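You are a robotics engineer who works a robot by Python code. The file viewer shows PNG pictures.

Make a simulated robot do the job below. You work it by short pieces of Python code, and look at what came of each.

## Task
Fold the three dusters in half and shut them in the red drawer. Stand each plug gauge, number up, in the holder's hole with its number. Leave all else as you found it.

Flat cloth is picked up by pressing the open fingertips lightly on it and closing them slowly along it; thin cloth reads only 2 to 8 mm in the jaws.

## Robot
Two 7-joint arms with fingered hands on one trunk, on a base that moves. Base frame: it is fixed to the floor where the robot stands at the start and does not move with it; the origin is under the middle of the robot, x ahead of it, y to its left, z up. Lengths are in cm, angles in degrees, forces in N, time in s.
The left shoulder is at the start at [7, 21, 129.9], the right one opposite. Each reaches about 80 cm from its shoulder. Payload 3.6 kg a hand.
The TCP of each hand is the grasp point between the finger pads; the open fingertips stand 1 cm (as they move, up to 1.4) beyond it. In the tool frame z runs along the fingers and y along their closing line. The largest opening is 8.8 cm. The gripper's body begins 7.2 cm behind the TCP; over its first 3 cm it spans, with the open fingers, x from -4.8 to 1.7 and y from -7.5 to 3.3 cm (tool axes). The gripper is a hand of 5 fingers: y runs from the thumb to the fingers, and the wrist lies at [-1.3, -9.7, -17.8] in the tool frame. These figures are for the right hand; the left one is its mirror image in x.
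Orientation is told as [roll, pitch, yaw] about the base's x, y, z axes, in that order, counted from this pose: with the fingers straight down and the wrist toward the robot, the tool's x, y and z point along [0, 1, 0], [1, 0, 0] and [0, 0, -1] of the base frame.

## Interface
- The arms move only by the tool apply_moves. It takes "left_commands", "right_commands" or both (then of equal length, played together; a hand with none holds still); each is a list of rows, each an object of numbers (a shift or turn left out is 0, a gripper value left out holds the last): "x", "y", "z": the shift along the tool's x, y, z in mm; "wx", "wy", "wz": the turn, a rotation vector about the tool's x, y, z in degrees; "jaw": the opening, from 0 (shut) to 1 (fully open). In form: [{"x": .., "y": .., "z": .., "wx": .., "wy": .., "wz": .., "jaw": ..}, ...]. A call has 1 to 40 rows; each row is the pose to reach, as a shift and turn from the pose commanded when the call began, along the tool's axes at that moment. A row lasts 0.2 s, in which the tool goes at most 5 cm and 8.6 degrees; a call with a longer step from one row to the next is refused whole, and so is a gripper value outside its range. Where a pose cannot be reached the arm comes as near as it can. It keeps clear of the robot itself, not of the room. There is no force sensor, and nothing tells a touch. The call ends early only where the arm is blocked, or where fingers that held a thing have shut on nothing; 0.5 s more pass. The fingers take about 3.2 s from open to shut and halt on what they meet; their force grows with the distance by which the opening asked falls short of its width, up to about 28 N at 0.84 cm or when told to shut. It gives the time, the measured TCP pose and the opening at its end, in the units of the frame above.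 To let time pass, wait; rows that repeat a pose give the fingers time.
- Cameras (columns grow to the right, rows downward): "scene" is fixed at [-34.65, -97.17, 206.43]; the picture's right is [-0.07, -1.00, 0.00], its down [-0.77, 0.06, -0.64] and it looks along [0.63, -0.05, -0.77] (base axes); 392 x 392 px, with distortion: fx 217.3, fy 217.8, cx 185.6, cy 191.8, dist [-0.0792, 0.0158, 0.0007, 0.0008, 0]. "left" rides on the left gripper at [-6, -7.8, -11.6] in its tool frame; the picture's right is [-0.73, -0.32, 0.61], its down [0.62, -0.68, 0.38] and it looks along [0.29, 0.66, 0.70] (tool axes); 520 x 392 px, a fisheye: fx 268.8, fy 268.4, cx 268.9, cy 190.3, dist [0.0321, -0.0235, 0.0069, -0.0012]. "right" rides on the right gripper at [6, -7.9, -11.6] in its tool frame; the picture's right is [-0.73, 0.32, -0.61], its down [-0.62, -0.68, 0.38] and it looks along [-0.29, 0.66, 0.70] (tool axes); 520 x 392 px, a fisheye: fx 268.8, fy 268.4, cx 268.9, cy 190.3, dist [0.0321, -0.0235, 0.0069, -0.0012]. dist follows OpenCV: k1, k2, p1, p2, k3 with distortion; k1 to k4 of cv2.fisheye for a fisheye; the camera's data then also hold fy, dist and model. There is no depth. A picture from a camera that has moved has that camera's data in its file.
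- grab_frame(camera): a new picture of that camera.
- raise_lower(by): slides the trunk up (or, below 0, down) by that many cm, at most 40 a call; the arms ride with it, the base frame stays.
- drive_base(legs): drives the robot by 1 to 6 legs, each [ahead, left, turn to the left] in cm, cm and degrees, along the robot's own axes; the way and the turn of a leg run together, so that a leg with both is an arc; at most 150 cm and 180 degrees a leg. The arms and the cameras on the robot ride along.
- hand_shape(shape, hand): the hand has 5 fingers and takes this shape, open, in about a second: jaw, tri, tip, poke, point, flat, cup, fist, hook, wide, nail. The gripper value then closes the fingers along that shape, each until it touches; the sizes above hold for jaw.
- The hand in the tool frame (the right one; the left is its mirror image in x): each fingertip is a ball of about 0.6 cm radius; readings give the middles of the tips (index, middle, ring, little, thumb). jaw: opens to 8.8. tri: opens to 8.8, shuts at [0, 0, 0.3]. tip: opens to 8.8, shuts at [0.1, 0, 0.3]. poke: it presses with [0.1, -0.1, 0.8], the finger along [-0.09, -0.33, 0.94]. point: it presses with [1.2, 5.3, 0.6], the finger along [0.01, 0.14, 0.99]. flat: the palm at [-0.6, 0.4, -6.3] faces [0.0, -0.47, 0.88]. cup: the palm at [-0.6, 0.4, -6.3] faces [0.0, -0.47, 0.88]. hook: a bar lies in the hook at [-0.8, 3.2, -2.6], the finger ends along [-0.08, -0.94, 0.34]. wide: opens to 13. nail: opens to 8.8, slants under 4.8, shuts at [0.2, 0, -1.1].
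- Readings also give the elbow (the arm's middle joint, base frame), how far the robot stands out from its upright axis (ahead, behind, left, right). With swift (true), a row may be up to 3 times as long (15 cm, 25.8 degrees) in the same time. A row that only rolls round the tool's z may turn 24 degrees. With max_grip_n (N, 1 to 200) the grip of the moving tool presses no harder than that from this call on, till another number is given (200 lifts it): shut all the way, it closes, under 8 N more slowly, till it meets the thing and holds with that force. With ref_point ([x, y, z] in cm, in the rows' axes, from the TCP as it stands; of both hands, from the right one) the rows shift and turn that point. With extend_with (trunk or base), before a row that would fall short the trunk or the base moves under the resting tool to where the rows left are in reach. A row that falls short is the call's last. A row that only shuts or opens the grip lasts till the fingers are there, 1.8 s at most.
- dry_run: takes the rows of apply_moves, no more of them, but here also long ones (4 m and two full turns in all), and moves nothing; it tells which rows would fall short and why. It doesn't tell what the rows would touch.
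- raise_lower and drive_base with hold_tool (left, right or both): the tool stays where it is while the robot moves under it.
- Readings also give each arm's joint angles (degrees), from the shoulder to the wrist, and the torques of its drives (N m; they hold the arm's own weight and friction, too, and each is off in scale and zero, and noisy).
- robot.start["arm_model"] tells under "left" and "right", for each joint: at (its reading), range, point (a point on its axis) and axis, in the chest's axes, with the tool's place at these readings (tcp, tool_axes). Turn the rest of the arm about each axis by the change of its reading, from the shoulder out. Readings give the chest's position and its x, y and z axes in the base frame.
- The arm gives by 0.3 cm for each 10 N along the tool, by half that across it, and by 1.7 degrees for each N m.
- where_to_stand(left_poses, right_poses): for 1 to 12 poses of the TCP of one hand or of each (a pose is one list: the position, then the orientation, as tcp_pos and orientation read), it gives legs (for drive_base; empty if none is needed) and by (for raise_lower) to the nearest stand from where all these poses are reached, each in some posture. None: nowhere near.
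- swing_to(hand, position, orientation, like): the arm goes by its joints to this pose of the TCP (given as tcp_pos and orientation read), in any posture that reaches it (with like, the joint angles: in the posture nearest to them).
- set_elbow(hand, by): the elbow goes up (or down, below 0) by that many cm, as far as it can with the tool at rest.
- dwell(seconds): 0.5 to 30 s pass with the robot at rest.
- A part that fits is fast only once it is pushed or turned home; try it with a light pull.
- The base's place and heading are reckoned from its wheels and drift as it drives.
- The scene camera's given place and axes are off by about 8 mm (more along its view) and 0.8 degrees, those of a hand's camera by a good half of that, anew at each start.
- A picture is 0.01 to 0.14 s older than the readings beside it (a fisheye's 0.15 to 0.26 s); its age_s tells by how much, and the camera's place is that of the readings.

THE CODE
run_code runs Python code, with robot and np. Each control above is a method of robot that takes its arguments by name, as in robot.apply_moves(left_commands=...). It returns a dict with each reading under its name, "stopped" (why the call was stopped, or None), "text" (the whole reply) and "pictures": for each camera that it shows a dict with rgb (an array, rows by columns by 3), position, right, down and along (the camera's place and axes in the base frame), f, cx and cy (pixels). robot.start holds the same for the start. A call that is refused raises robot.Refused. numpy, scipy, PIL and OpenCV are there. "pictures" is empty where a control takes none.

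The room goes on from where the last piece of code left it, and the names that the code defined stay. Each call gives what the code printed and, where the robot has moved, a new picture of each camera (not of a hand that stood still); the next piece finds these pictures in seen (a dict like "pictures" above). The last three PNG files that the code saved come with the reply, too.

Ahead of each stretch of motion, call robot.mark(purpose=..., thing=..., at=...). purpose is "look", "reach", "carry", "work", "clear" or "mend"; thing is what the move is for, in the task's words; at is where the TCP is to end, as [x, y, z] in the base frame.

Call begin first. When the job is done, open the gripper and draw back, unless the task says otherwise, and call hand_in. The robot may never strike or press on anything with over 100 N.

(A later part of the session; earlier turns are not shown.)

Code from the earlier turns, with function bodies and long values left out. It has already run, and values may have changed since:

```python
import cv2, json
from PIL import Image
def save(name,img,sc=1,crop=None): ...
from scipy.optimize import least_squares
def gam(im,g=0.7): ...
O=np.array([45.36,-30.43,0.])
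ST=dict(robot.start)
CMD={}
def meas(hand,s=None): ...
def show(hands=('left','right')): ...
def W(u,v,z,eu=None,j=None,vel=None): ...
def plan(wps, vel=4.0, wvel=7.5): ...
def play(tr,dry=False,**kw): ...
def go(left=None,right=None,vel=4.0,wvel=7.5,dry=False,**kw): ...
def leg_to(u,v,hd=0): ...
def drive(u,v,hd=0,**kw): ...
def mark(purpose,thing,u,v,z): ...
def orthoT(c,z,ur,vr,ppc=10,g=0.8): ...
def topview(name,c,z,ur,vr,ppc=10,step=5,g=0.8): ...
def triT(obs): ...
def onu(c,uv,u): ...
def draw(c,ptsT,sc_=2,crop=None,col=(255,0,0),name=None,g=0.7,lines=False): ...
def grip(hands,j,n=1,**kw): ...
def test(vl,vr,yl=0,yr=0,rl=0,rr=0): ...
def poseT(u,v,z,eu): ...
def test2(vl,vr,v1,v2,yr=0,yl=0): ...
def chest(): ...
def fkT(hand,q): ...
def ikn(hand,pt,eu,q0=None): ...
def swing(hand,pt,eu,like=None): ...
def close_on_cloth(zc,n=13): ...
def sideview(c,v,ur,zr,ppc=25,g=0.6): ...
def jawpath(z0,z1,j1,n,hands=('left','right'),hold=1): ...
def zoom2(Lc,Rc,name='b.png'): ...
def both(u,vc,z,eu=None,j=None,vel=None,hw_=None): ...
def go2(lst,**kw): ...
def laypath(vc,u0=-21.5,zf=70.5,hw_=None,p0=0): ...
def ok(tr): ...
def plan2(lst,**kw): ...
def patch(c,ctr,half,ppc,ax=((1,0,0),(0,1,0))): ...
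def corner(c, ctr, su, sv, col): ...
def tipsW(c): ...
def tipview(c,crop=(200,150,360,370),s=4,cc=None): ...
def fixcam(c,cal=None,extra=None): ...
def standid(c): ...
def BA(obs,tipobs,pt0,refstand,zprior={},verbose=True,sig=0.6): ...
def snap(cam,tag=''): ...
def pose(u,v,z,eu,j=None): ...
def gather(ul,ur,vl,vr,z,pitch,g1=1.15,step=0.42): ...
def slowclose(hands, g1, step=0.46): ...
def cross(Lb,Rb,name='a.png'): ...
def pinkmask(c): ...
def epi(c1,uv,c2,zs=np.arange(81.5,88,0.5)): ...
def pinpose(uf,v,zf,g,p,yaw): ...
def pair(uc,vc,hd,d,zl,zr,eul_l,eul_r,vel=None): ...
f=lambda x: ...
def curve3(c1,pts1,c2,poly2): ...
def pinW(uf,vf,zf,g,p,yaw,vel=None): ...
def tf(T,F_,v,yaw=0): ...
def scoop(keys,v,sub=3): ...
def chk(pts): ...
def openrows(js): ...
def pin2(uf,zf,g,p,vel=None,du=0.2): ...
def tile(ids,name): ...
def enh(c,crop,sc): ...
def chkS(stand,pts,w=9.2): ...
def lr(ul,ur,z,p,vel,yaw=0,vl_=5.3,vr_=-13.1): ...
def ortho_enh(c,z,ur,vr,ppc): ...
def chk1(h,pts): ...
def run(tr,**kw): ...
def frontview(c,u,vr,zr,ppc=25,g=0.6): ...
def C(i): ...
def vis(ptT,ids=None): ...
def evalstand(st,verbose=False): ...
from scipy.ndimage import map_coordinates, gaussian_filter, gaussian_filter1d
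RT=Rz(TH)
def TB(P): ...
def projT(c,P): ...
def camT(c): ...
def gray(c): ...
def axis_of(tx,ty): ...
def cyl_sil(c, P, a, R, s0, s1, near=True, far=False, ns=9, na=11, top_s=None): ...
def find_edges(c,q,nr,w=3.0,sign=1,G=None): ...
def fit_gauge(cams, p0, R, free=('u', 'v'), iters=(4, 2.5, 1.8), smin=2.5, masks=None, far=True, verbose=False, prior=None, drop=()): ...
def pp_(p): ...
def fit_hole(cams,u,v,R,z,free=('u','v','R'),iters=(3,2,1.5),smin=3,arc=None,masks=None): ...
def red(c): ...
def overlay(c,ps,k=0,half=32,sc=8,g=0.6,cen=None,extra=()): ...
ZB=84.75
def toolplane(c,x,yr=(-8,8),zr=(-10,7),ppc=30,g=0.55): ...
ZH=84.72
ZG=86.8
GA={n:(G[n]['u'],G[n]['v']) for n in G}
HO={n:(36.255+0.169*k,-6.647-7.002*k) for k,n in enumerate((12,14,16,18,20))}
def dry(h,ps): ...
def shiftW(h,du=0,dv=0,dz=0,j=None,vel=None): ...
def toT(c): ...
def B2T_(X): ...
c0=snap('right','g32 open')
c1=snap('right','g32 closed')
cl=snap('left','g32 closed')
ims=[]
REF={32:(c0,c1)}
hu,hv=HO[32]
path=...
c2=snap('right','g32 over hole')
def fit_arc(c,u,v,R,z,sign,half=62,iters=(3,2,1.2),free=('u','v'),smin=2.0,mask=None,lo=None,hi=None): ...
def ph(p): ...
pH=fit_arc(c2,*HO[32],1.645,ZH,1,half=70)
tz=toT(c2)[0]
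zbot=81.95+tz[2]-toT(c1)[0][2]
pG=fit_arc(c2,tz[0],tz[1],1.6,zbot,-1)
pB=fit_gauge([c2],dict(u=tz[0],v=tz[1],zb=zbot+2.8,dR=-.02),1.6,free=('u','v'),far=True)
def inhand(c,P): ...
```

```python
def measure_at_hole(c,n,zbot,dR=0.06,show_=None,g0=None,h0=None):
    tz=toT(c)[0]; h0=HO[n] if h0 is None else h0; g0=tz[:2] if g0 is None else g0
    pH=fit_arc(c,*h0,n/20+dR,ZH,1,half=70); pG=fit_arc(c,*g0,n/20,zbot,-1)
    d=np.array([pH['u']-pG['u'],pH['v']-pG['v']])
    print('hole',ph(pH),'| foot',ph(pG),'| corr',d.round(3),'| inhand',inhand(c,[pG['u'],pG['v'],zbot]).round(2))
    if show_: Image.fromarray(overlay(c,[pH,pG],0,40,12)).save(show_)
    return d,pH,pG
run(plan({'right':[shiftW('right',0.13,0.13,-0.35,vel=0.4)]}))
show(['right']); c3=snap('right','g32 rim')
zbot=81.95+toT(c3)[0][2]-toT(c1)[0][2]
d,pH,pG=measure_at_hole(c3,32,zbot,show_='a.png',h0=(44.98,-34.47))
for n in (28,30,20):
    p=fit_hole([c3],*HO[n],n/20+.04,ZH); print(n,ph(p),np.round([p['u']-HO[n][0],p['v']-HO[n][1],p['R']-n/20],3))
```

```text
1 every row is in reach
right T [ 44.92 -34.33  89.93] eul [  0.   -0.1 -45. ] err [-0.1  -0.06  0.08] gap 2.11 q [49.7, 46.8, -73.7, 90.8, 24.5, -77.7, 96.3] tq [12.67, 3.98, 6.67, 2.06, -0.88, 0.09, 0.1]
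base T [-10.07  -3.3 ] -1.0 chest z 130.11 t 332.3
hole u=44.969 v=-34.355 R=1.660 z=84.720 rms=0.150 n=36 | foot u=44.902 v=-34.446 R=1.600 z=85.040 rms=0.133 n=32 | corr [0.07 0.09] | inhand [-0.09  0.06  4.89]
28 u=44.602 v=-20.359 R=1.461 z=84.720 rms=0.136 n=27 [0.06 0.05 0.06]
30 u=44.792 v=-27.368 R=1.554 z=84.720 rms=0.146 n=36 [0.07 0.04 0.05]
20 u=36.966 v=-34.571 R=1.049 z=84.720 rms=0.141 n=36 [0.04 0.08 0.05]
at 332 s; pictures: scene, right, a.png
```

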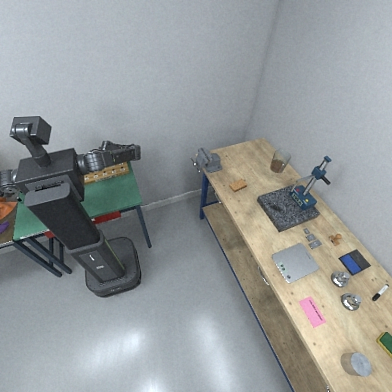

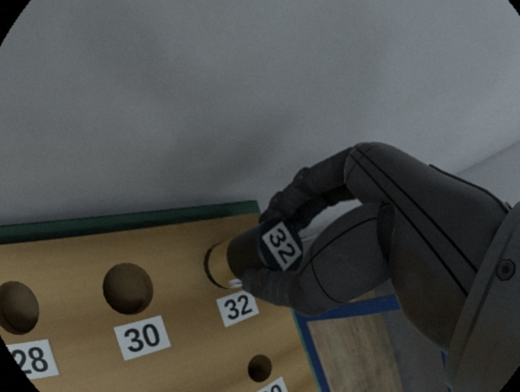

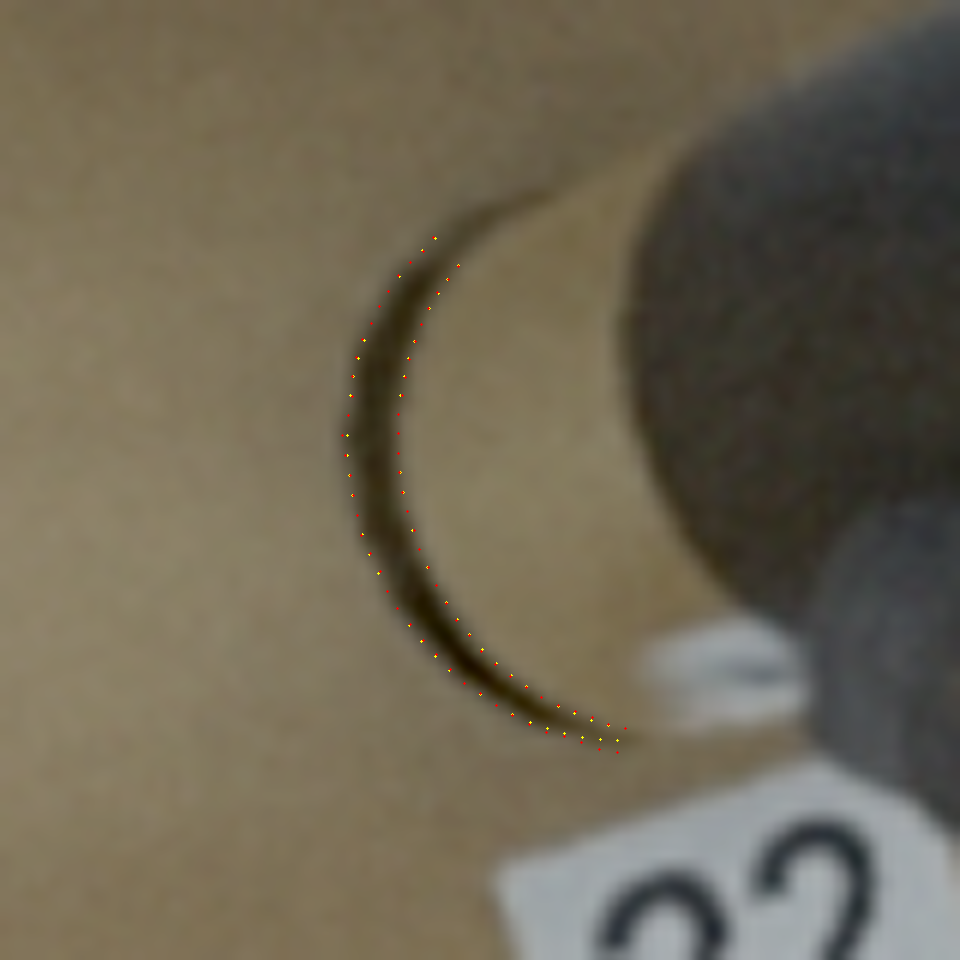

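```python
mark('carry','plug gauge 32',hu,hv,ZG+0.3)
p,R=CMD['right']; dd=RT@np.array([0.08,0.05,0])
run({'right':[(p+dd*1.0+[0,0,-0.1],R,None),(p+dd+[0,0,-0.3],R,None),(p+dd+[0,0,-0.5],R,None),(p+dd+[0,0,-0.7],R,None)]})
show(['right']); print(ST['right_fingertips']); c4=snap('right','g32 in')
def both_crop(cs,crop=(185,195,315,315),sc=6): 
    x0,y0,x1,y1=crop; return np.hstack([cv2.resize(gam(c['rgb'],.6)[y0:y1,x0:x1],None,fx=sc,fy=sc,interpolation=cv2.INTER_CUBIC) for c in cs])
Image.fromarray(both_crop([c3,c4])).save('a.png')
```

```text
4 every row is in reach
right T [ 45.06 -34.22  89.23] eul [  0.1  -0.2 -45. ] err [-0.04  0.    0.08] gap 2.08 q [49.3, 46.0, -73.9, 89.5, 23.9, -76.9, 96.4] tq [12.62, 4.0, 6.62, 2.08, -0.71, 0.18, 0.07]
base T [-10.07  -3.3 ] -1.0 chest z 130.11 t 333.6
[[0.74, 1.65, 0.28], [-0.8, 1.71, 0.22], [-2.11, -0.33, -5.56], [-3.09, -0.54, -5.87], [-0.27, -1.94, 0.21]]
at 334 s; pictures: scene, right, a.png
```

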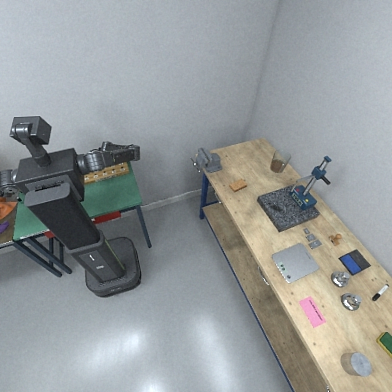

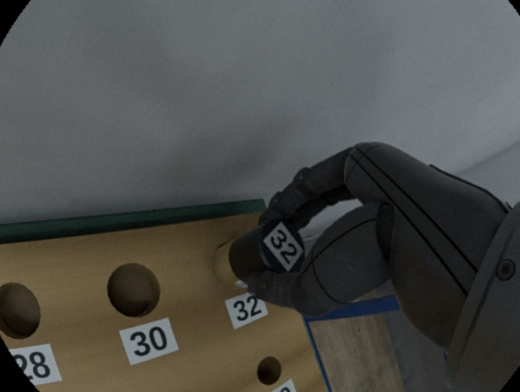

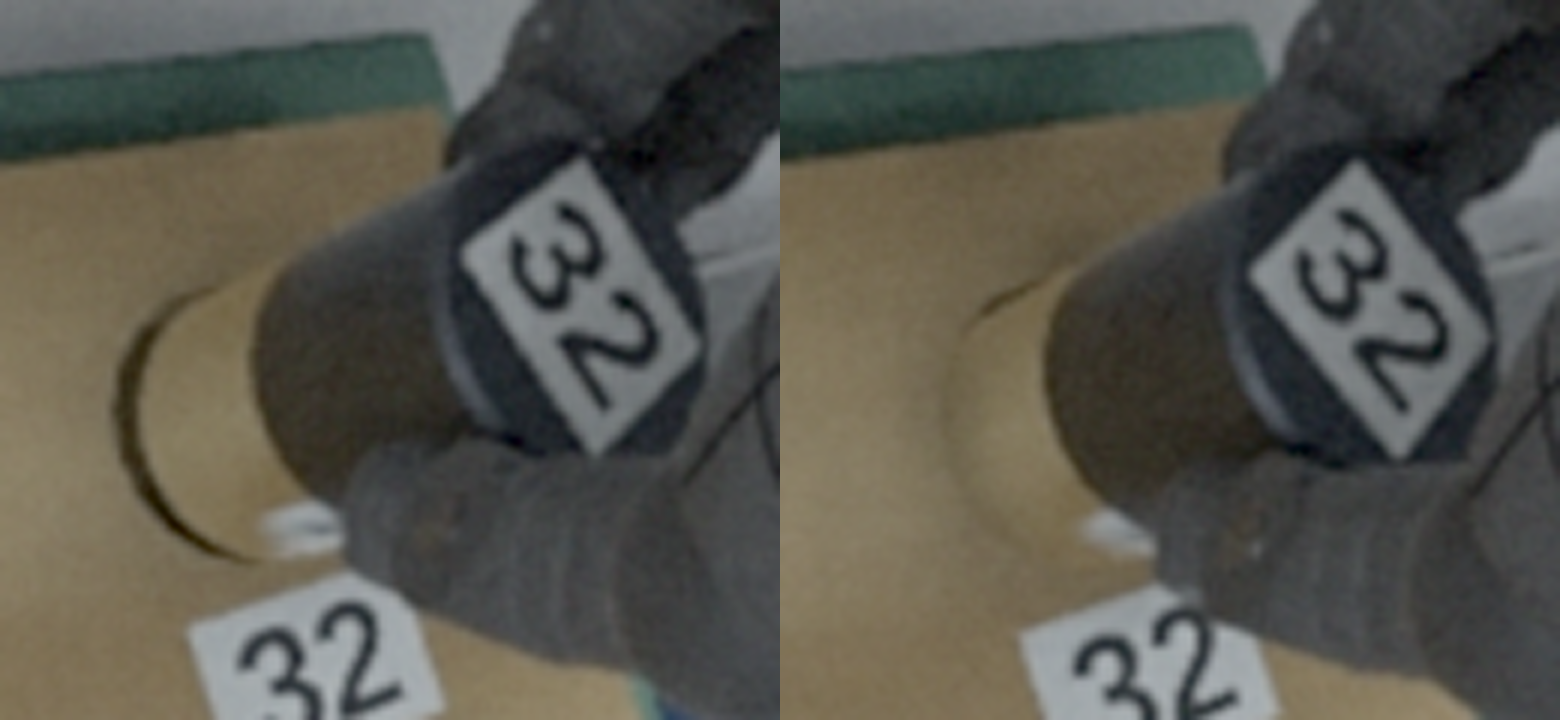

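```python
p,R=CMD['right']; z0=p[2]; dd=RT@np.array([-0.04,-0.05,0])
run({'right':[(p+dd+[0,0,z-z0],R,None) for z in (88.7,88.2,87.8,87.5,87.3,87.1)]})
show(['right']); print(ST['right_fingertips']); c5=snap('right','g32 seated')
Image.fromarray(both_crop([c4,c5])).save('a.png')
```

```text
6 every row is in reach
right T [ 44.97 -34.34  87.6 ] eul [  0.1  -0.3 -45.1] err [-0.09 -0.08  0.5 ] gap 2.11 q [47.9, 44.8, -74.1, 86.7, 22.5, -74.6, 97.0] tq [7.97, 1.85, 3.45, 1.68, 0.29, 0.52, 0.0]
base T [-10.07  -3.3 ] -1.0 chest z 130.13 t 335.2
[[0.72, 1.65, 0.34], [-0.79, 1.65, 0.3], [-2.11, -0.33, -5.56], [-3.09, -0.54, -5.87], [-0.07, -1.99, 0.19]]
at 335 s; pictures: scene, right, a.png
```

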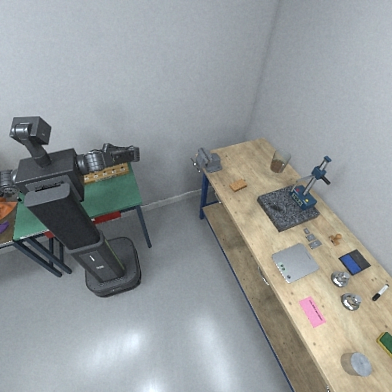

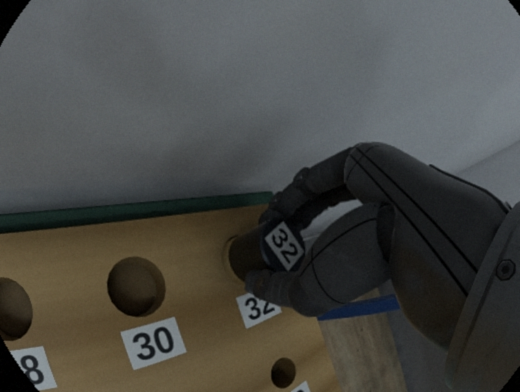

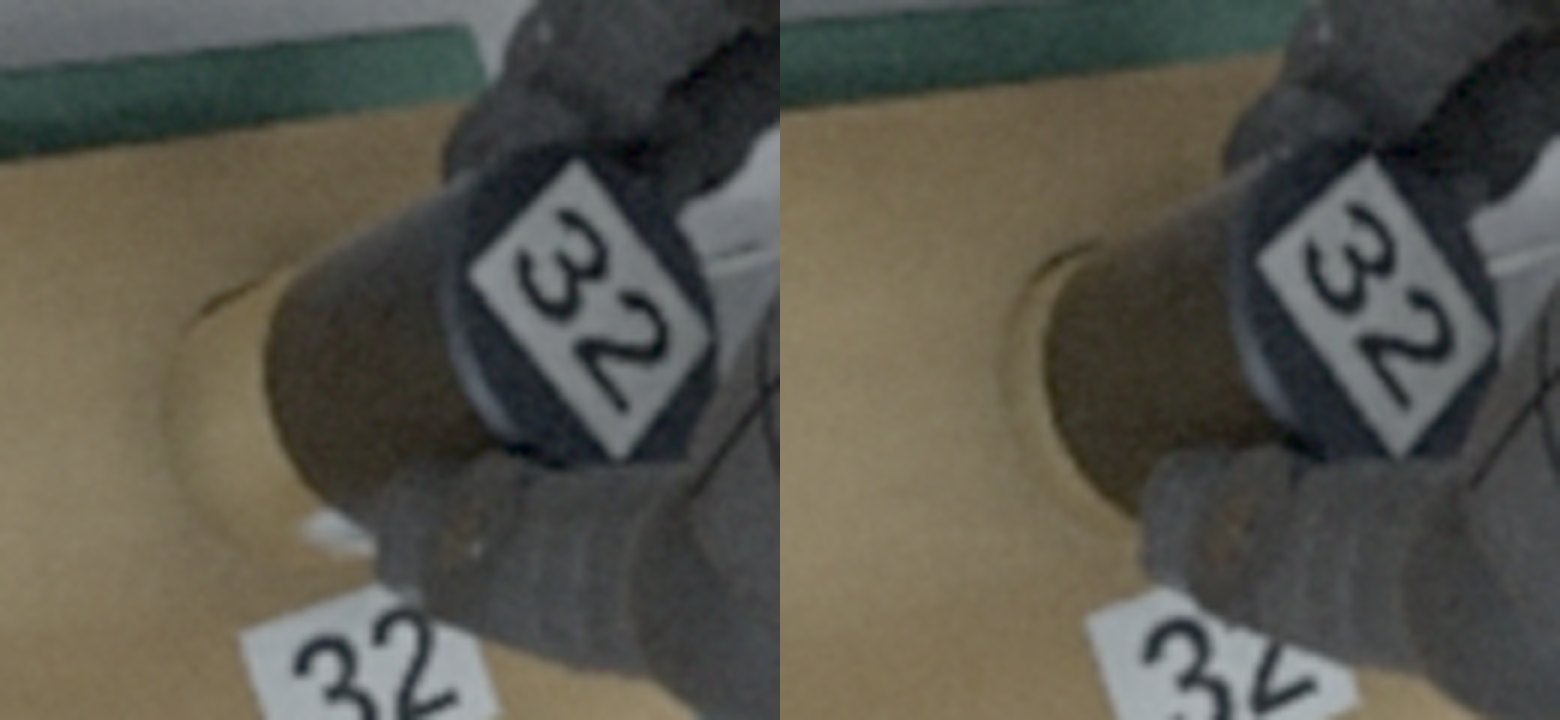

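```python
ZS=87.6
def release(h,n,zs=ZS,extra=0.9):
    p,R=CMD[h]; q=p.copy(); q[2]=zs; j=(n/10+extra)/8.8
    play({h:[(q,R,None),(q,R,j)]},max_grip_n=200)
def to_hover(h,n,yaw,via,other=None,z=90.4,op=1.6):
    u,v=GA[n]; j=(n/10+op)/8.8; mark('reach',f'plug gauge {n}',u,v,ZG)
    p=B2T_(CMD[h][0]); d=np.array([u,v])-p[:2]; d/=np.linalg.norm(d)
    path=via+[W(u-0.6*d[0],v-0.6*d[1],92.3,(0,0,yaw),j),W(u,v,z,(0,0,yaw),j,vel=1.8)]
    wps={h:path}
    if other is not None: wps['left' if h=='right' else 'right']=other
    run(plan(wps)); show([h])
    c=snap(h,f'g{n} hover'); p=fit_gauge([c],dict(u=u,v=v,dR=-.025),n/20,free=('u','v','dR'),far=n>=22)
    print(pp_(p),'inhand',inhand(c,[p['u'],p['v'],ZB]).round(2))
    Image.fromarray(overlay(c,[p],0,50,8)).save('a.png'); return c,p
mark('clear','plug gauge 32',hu,hv,91.5)
release('right',32)
c6=snap('right','g32 free')
ch,pg=to_hover('right',30,35,[shiftW('right',0,0,3.2,vel=1.8),W(44,-31,92.3,(0,0,-39),vel=3)])
Image.fromarray(both_crop([c5,c6],(90,180,330,330),3)).save('b.png')
```

```text
16 every row is in reach
right T [41.34 10.68 90.47] eul [ 0.1 -0.1 34.8] err [-0.05 -0.04  0.07] gap 4.45 q [60.1, 1.0, -91.1, 72.6, 33.3, -52.8, 50.5] tq [12.67, -2.25, 5.41, 2.26, -0.36, 0.29, 0.04]
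base T [-10.07  -3.3 ] -1.0 chest z 130.13 t 341.3
u=41.427 v=10.618 zb=84.750 L=3.200 dR=-0.007 tx=0.000 ty=0.000 rms=0.289 n=39 inhand [-0.11  0.03  5.72]
at 341 s; pictures: scene, right, a.png, b.png
```

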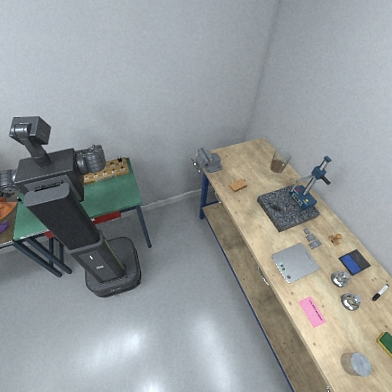

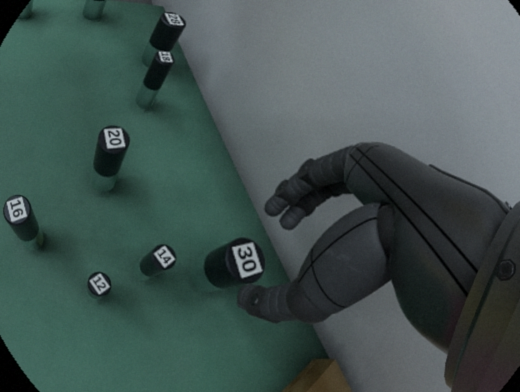

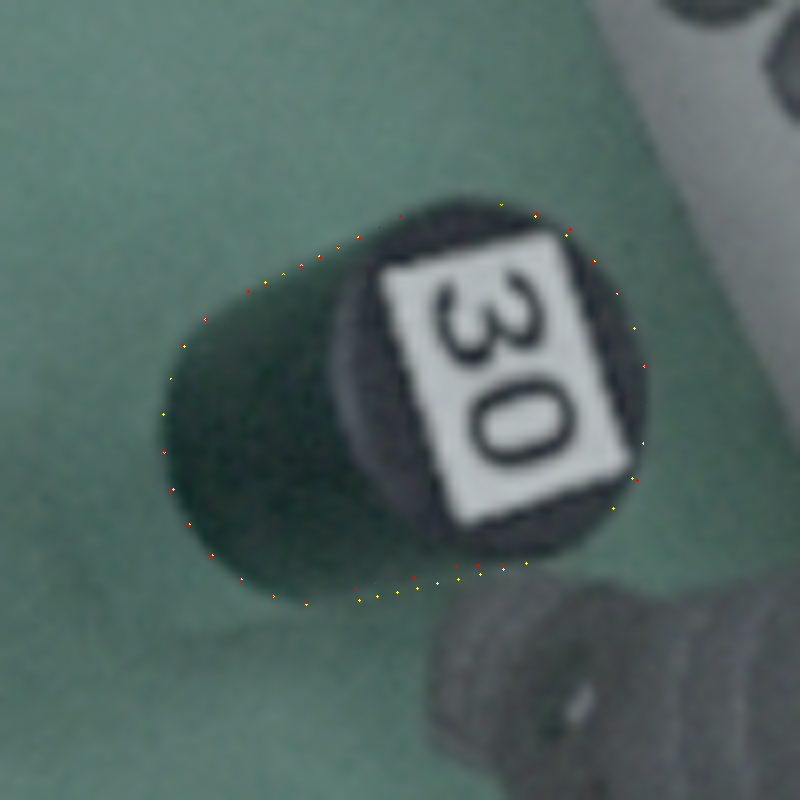

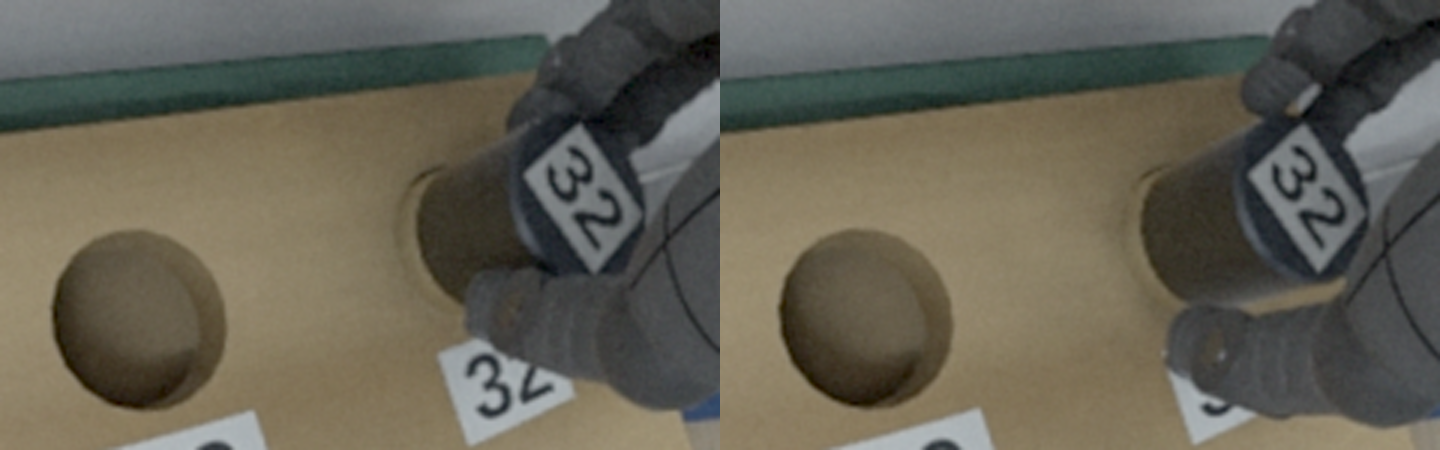

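```python
d_=camT(c6)[:2]-np.array(HO[30]); 
pf=fit_hole([c6],*HO[30],1.56,ZH); 
def floor_depth(c,p):
    th=np.arctan2(*( (np.array([p['u'],p['v']])-camT(c)[:2])[::-1] )); n=np.array([np.cos(th),np.sin(th),0]); zs=np.arange(ZH+0.3,81.5,-0.05)
    q=projT(c,[[p['u']+p['R']*n[0],p['v']+p['R']*n[1],z] for z in zs]); g=map_coordinates(gray(c),[q[:,1],q[:,0]],order=1); print([(round(z,2),int(x)) for z,x in zip(zs[::4],g[::4])])
floor_depth(c6,pf)
TGT={'right':np.array([-0.03,0.02]),'left':np.array([0.03,0.02])}
def pick(h,n,ch,pg,force):
    e=inhand(ch,[pg['u'],pg['v'],ZB])[:2]-TGT[h]; dT=toT(ch)[1]@np.r_[e,0]; z=B2T_(CMD[h][0])[2]
    run(plan({h:[shiftW(h,dT[0],dT[1],-1.2,vel=1.2),shiftW(h,dT[0],dT[1],ZG-z,vel=1.3)]}))
    c0=snap(h,f'g{n} open'); grip(h,0.0,1,max_grip_n=force); c1=snap(h,f'g{n} closed'); REF[n]=(c0,c1)
    print('gap',ST[h+'_finger_gap'],ST[h+'_fingertips'][:2],ST[h+'_fingertips'][4],toT(c1)[0].round(2))
    return c0,c1
def carry(h,n,yaw0,yaw1,zc,via=[],off=(0,0)):
    hu,hv=HO[n][0]+off[0],HO[n][1]+off[1]; mark('carry',f'plug gauge {n}',hu,hv,ZS)
    p=B2T_(CMD[h][0]); nx=np.array(via[0][:2]) if via else np.array([hu,hv]); pv=np.array(via[-1][:2]) if via else p[:2]
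    d0=nx-p[:2]; d0/=np.linalg.norm(d0); d1=np.array([hu,hv])-pv; d1/=np.linalg.norm(d1)
    path=[shiftW(h,0,0,2.0,vel=1.4),W(p[0]+1.5*d0[0],p[1]+1.5*d0[1],zc,(0,0,yaw0+0.04*(yaw1-yaw0)),vel=2.8)]+[W(a,b,zc,(0,0,y)) for a,b,y in via]+[W(hu-2*d1[0],hv-2*d1[1],zc,(0,0,yaw1-0.04*(yaw1-yaw0))),W(hu,hv,91.0,(0,0,yaw1),vel=2.2),W(hu,hv,90.25,(0,0,yaw1),vel=1)]
    run(plan({h:path})); show([h])
    c=snap(h,f'g{n} over hole'); zbot=81.95+toT(c)[0][2]-toT(REF[n][1])[0][2]
    d,pH,pG=measure_at_hole(c,n,zbot,show_='a.png'); return c,d,pH,pG
c0,c1=pick('right',30,ch,pg,20)
c2,d,pH,pG=carry('right',30,35,-45,91.6,off=(0.1,0.12))
Image.fromarray(both_crop([c0,c1,c2],sc=4)).save('b.png')
```

```text
[(np.float64(85.02), 84), (np.float64(84.82), 76), (np.float64(84.62), 57), (np.float64(84.42), 44), (np.float64(84.22), 42), (np.float64(84.02), 41), (np.float64(83.82), 40), (np.float64(83.62), 39), (np.float64(83.42), 37), (np.float64(83.22), 36), (np.float64(83.02), 35), (np.float64(82.82), 37), (np.float64(82.62), 40), (np.float64(82.42), 44), (np.float64(82.22), 43), (np.float64(82.02), 44), (np.float64(81.82), 46), (np.float64(81.62), 46)]
3 every row is in reach
gap 2.14 [[0.66, 1.71, 0.28], [-0.7, 1.66, 0.27]] [-0.01, -1.74, 0.18] [41.33 10.59 86.84]
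16 every row is in reach
right T [ 44.74 -27.32  90.24] eul [ -0.2   0.  -44.7] err [-0.08 -0.04 -0.01] gap 2.05 q [75.9, 37.6, -111.0, 92.0, 39.0, -75.2, 118.0] tq [14.8, 0.62, 6.48, 0.51, -0.61, -0.31, 0.02]
base T [-10.07  -3.3 ] -1.0 chest z 130.02 t 348.9
hole u=44.811 v=-27.447 R=1.560 z=84.720 rms=0.146 n=36 | foot u=44.791 v=-27.439 R=1.500 z=85.350 rms=0.136 n=32 | corr [ 0.02 -0.01] | inhand [-0.03  0.12  4.89]
at 349 s; pictures: scene, right, a.png, b.png
```

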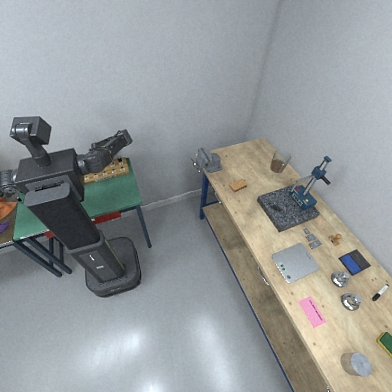

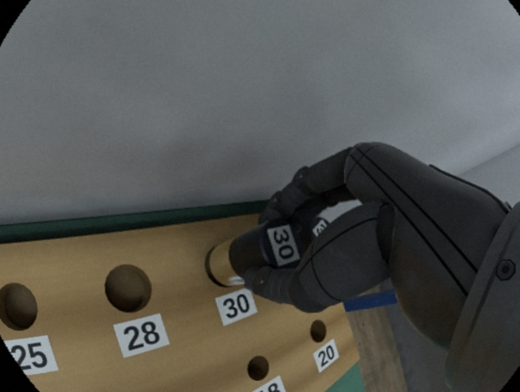

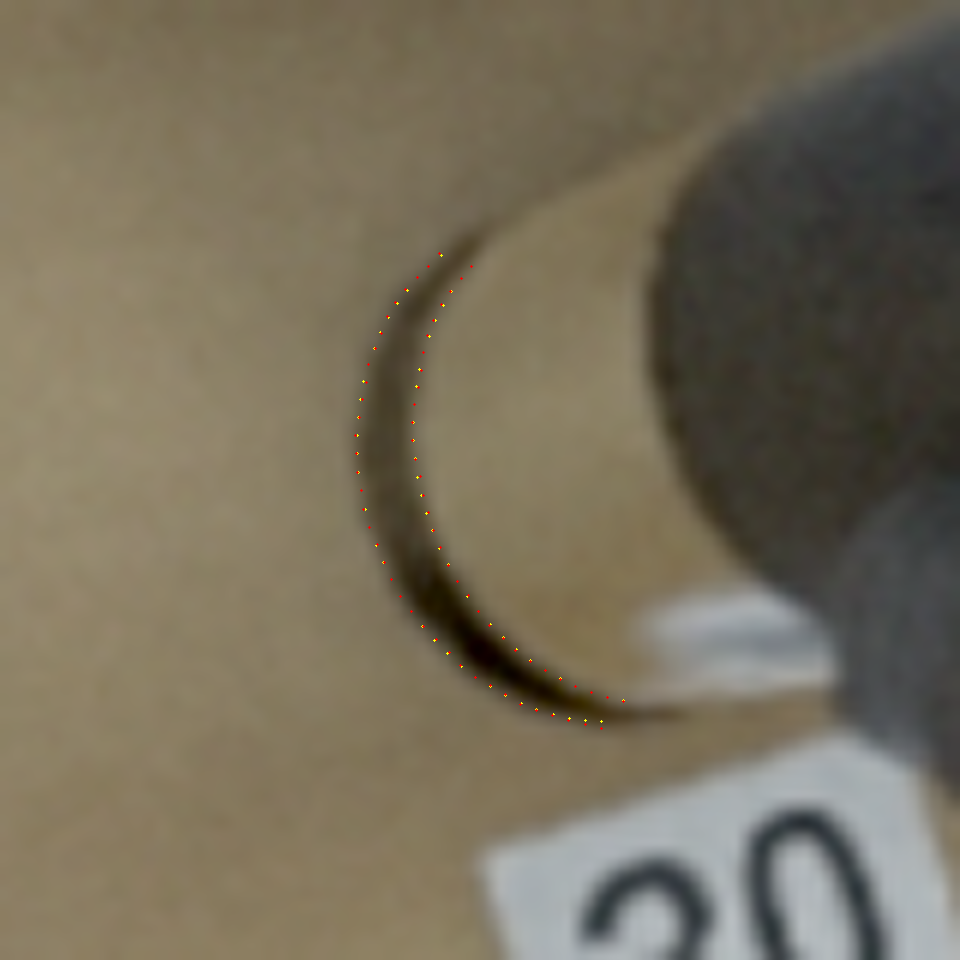

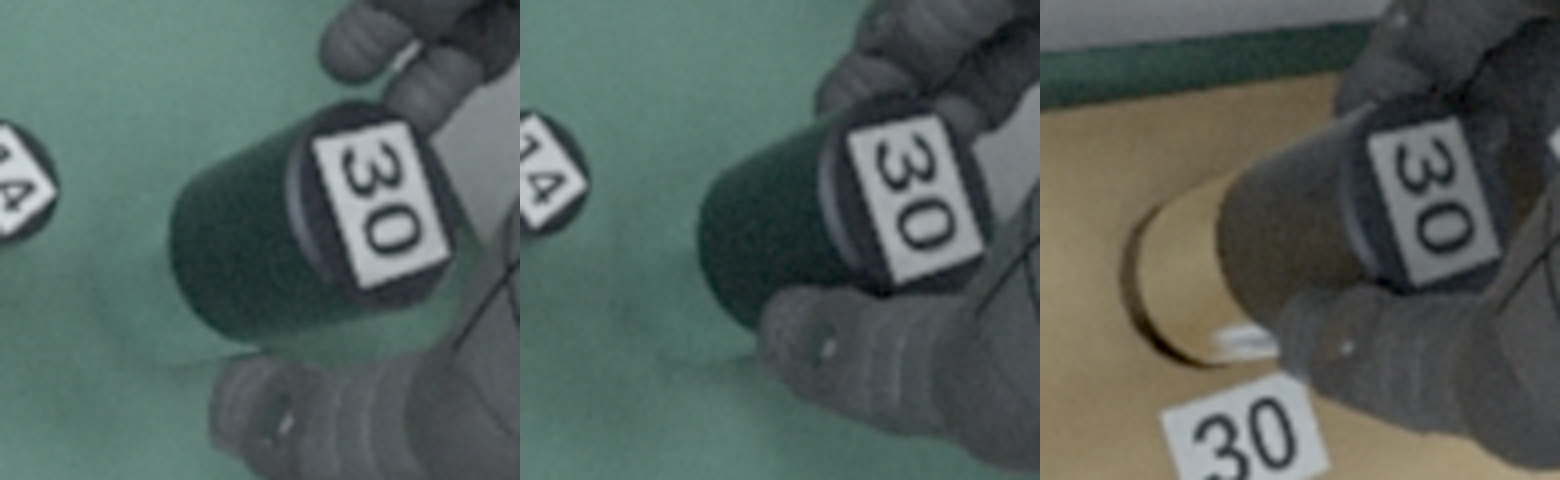

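```python
def insert(h,n,c,d,bias=0.04):
    vd=np.array(HO[n])-camT(c)[:2]; vd/=np.linalg.norm(vd); d=np.array(d)+bias*vd
    p,R=CMD[h]; e0=meas(h)[0][2]-p[2]; z0=p[2]; dd=RT@np.r_[d,0]; dz=toT(REF[n][1])[0][2]-86.84
    run({h:[(p+dd+[0,0,z+dz-z0],R,None) for z in (90.0,89.75,89.5,89.25)]})
    e1=meas(h)[0][2]-CMD[h][0][2]; ca=snap(h,f'g{n} in'); print('z err',round(e0,2),round(e1,2),ST[h+'_joint torques'])
    if e1-e0>0.2: Image.fromarray(both_crop([c,ca],CROP[h])).save('b.png'); raise RuntimeError('caught on the rim')
    p,R=CMD[h]; z0=p[2]
    run({h:[(p+[0,0,z+dz-z0],R,None) for z in (88.7,88.15,87.7,87.45)]})
    cb=snap(h,f'g{n} seated'); show([h]); Image.fromarray(both_crop([c,ca,cb],CROP[h],4)).save('b.png'); return ca,cb
CROP={'right':(185,195,315,315),'left':(225,190,355,310)}
ca,cb=insert('right',30,c2,d)
```

```text
4 every row is in reach
z err -0.01 0.05 [13.99, 0.56, 6.16, 0.3, -0.7, -0.14, 0.07]
4 every row is in reach
right T [ 44.74 -27.36  87.65] eul [ -0.2   0.  -44.7] err [-0.1  -0.03  0.2 ] gap 1.98 q [72.7, 36.0, -111.1, 88.0, 36.9, -72.8, 118.8] tq [12.88, 1.27, 5.29, 0.09, -0.53, -0.17, 0.05]
base T [-10.07  -3.3 ] -1.0 chest z 130.03 t 351.2
at 351 s; pictures: scene, right, b.png
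```

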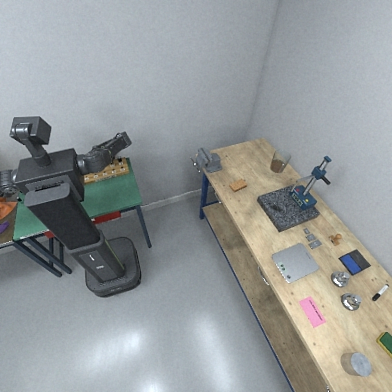

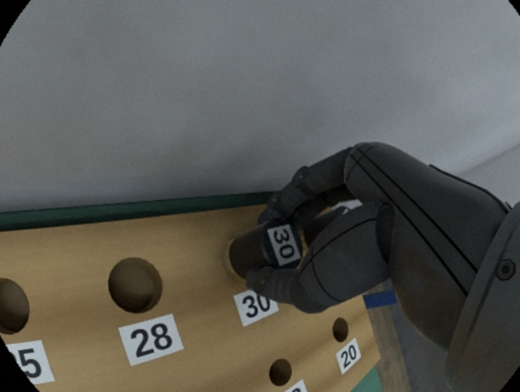

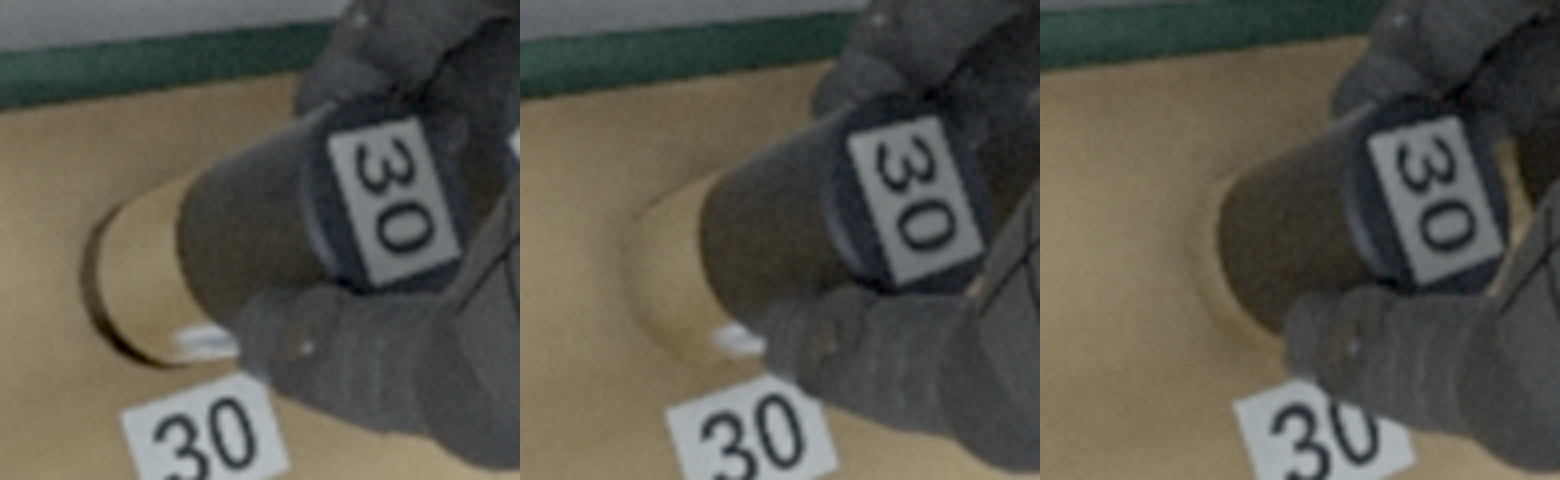

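```python
mark('clear','plug gauge 30',*HO[30],91.5)
release('right',30)
GA[20]=(35.92,20.13)
ch,pg=to_hover('right',20,38,[shiftW('right',0,0,3.2,vel=1.8),W(44,-24,92.3,(0,0,-39),vel=3)])
```

```text
17 every row is in reach
right T [35.79 20.2  90.4 ] eul [ 0.2  0.1 38. ] err [-0.13  0.07 -0.  ] gap 3.62 q [59.3, -14.4, -95.5, 63.1, 32.0, -54.3, 55.1] tq [11.11, -5.08, 4.79, 2.01, -0.35, 0.39, 0.07]
base T [-10.07  -3.3 ] -1.0 chest z 130.07 t 357.1
u=35.731 v=20.167 zb=84.750 L=3.200 dR=-0.046 tx=0.000 ty=0.000 rms=0.150 n=29 inhand [-0.   -0.06  5.65]
at 357 s; pictures: scene, right, a.png
```

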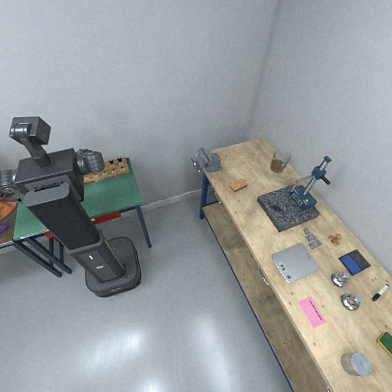

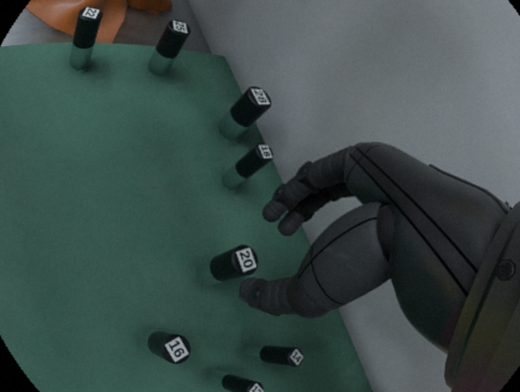

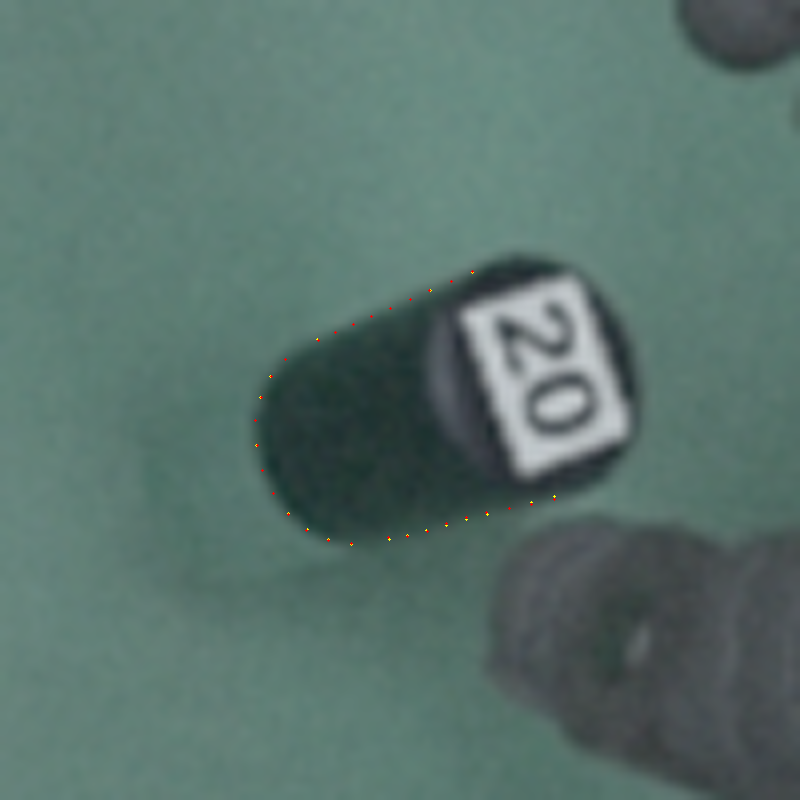

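```python
def carry(h,n,yaw0,yaw1,zc,via=[],off=(0,0),zc2=91.6,other=None):
    hu,hv=HO[n][0]+off[0],HO[n][1]+off[1]; mark('carry',f'plug gauge {n}',hu,hv,ZS)
    p=B2T_(CMD[h][0]); nx=np.array(via[0][:2]) if via else np.array([hu,hv]); pv=np.array(via[-1][:2]) if via else p[:2]
    d0=nx-p[:2]; d0/=np.linalg.norm(d0); d1=np.array([hu,hv])-pv; d1/=np.linalg.norm(d1)
    path=[shiftW(h,0,0,2.0,vel=1.4),W(p[0]+1.5*d0[0],p[1]+1.5*d0[1],zc,(0,0,yaw0+0.04*(yaw1-yaw0)),vel=2.8)]+[W(a,b,z,(0,0,y)) for a,b,z,y in via]+[W(hu-2*d1[0],hv-2*d1[1],zc2,(0,0,yaw1-0.04*(yaw1-yaw0))),W(hu,hv,91.0,(0,0,yaw1),vel=2.2),W(hu,hv,90.25,(0,0,yaw1),vel=1)]
    run(plan({h:path})); show([h])
    c=snap(h,f'g{n} over hole'); zbot=81.95+toT(c)[0][2]-toT(REF[n][1])[0][2]
    d,pH,pG=measure_at_hole(c,n,zbot,show_='a.png'); return c,d,pH,pG
pg['u']+=0.04
c0,c1=pick('right',20,ch,pg,15)
c2,d,pH,pG=carry('right',20,38,-10,94.2,via=[(36.5,7,94.2,29)],off=(0.05,0.05))
Image.fromarray(both_crop([c0,c1,c2],sc=4)).save('b.png')
```

```text
3 every row is in reach
gap 1.22 [[0.74, 1.16, 0.29], [-0.79, 1.12, 0.36]] [0.21, -1.42, 0.23] [35.79 20.14 86.81]
19 every row is in reach
right T [ 36.9  -34.69  90.32] eul [  0.   0. -10.] err [-0.08 -0.09  0.07] gap 0.99 q [48.3, 67.3, -82.9, 111.2, 22.5, -52.5, 78.5] tq [8.36, 5.58, 5.91, 1.85, -0.46, 0.12, 0.05]
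base T [-10.07  -3.3 ] -1.0 chest z 130.12 t 365.9
hole u=37.015 v=-34.671 R=1.060 z=84.720 rms=0.136 n=36 | foot u=36.951 v=-34.920 R=1.000 z=85.460 rms=0.155 n=32 | corr [0.07 0.25] | inhand [-0.21  0.09  4.86]
at 366 s; pictures: scene, right, a.png, b.png
```

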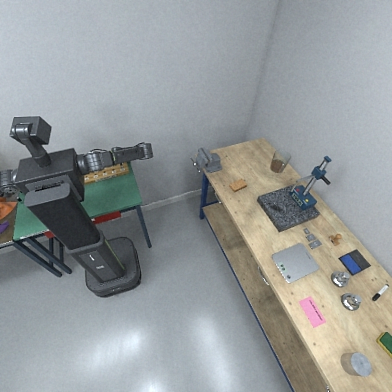

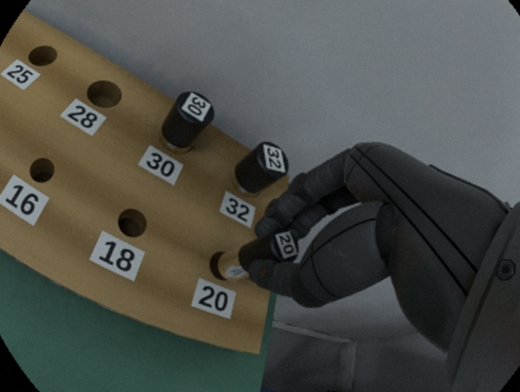

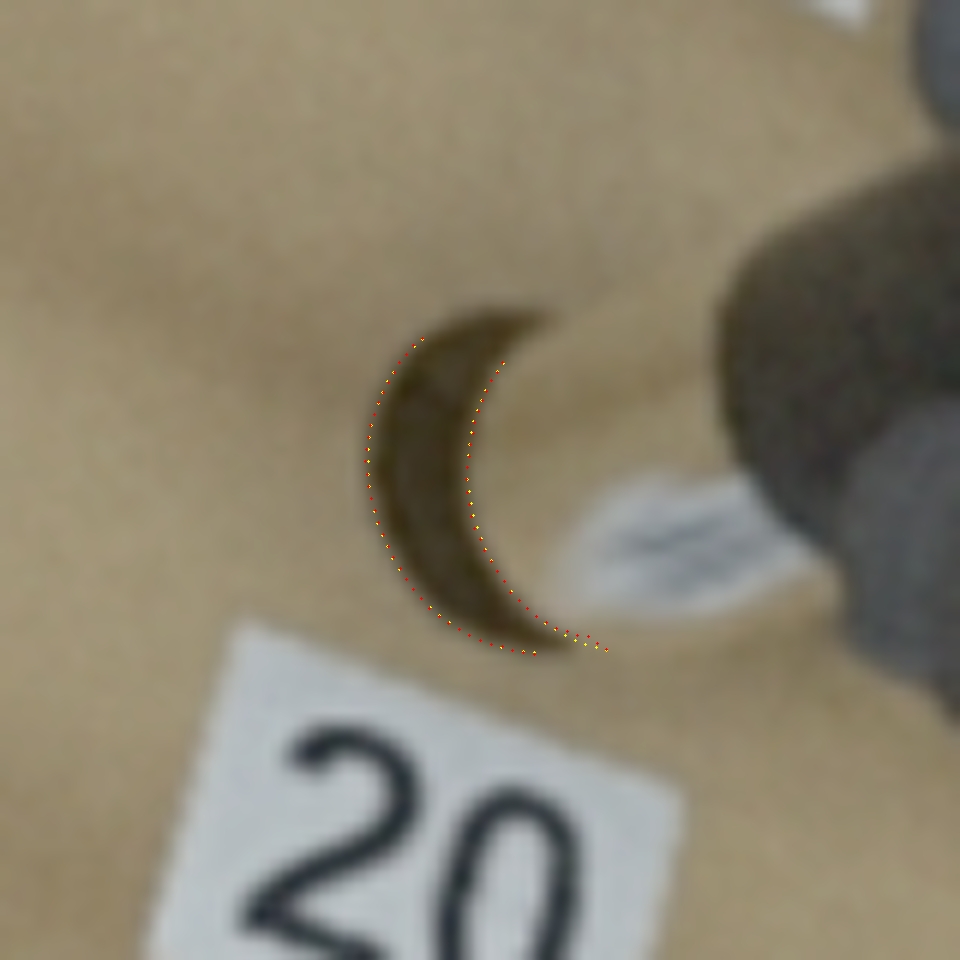

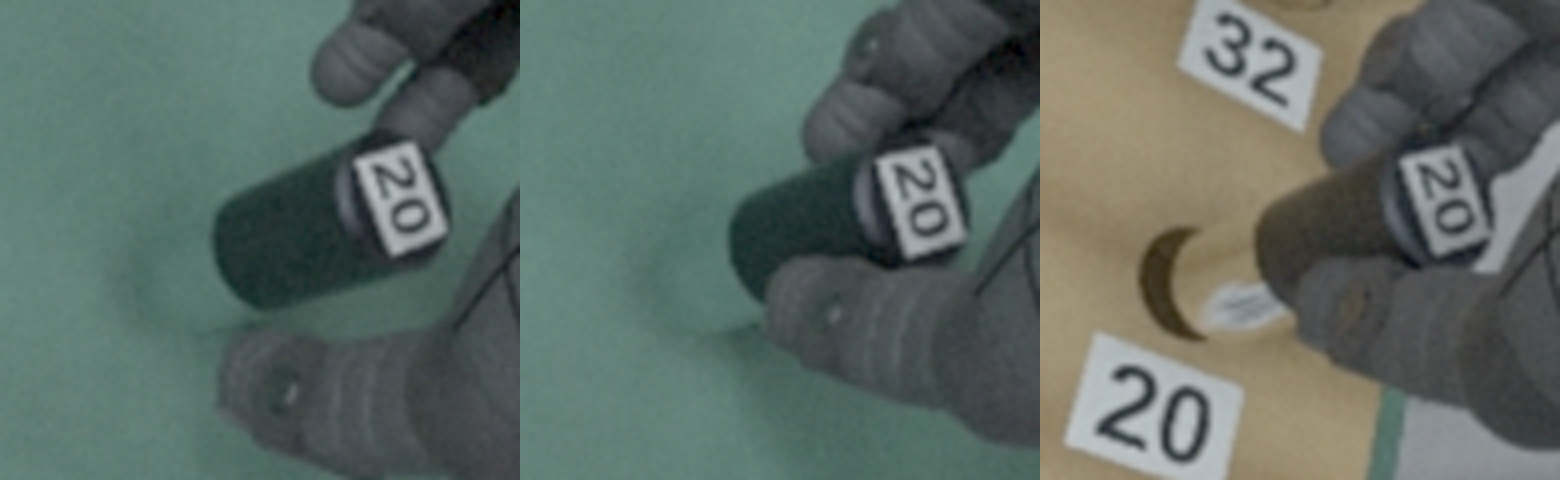

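```python
ca,cb=insert('right',20,c2,d)
```

```text
4 every row is in reach
z err 0.07 0.31 [6.06, 4.48, 4.17, 1.45, 0.01, 0.35, 0.01]
Traceback (most recent call last):
  File "code164", line 1, in <module>
    ca,cb=insert('right',20,c2,d)
          ~~~~~~^^^^^^^^^^^^^^^^^
  File "code161", line 6, in insert
    if e1-e0>0.2: Image.fromarray(both_crop([c,ca],CROP[h])).save('b.png'); raise RuntimeError('caught on the rim')
                                                                            ^^^^^^^^^^^^^^^^^^^^^^^^^^^^^^^^^^^^^^^
RuntimeError: caught on the rim
at 367 s; pictures: scene, right, b.png
```

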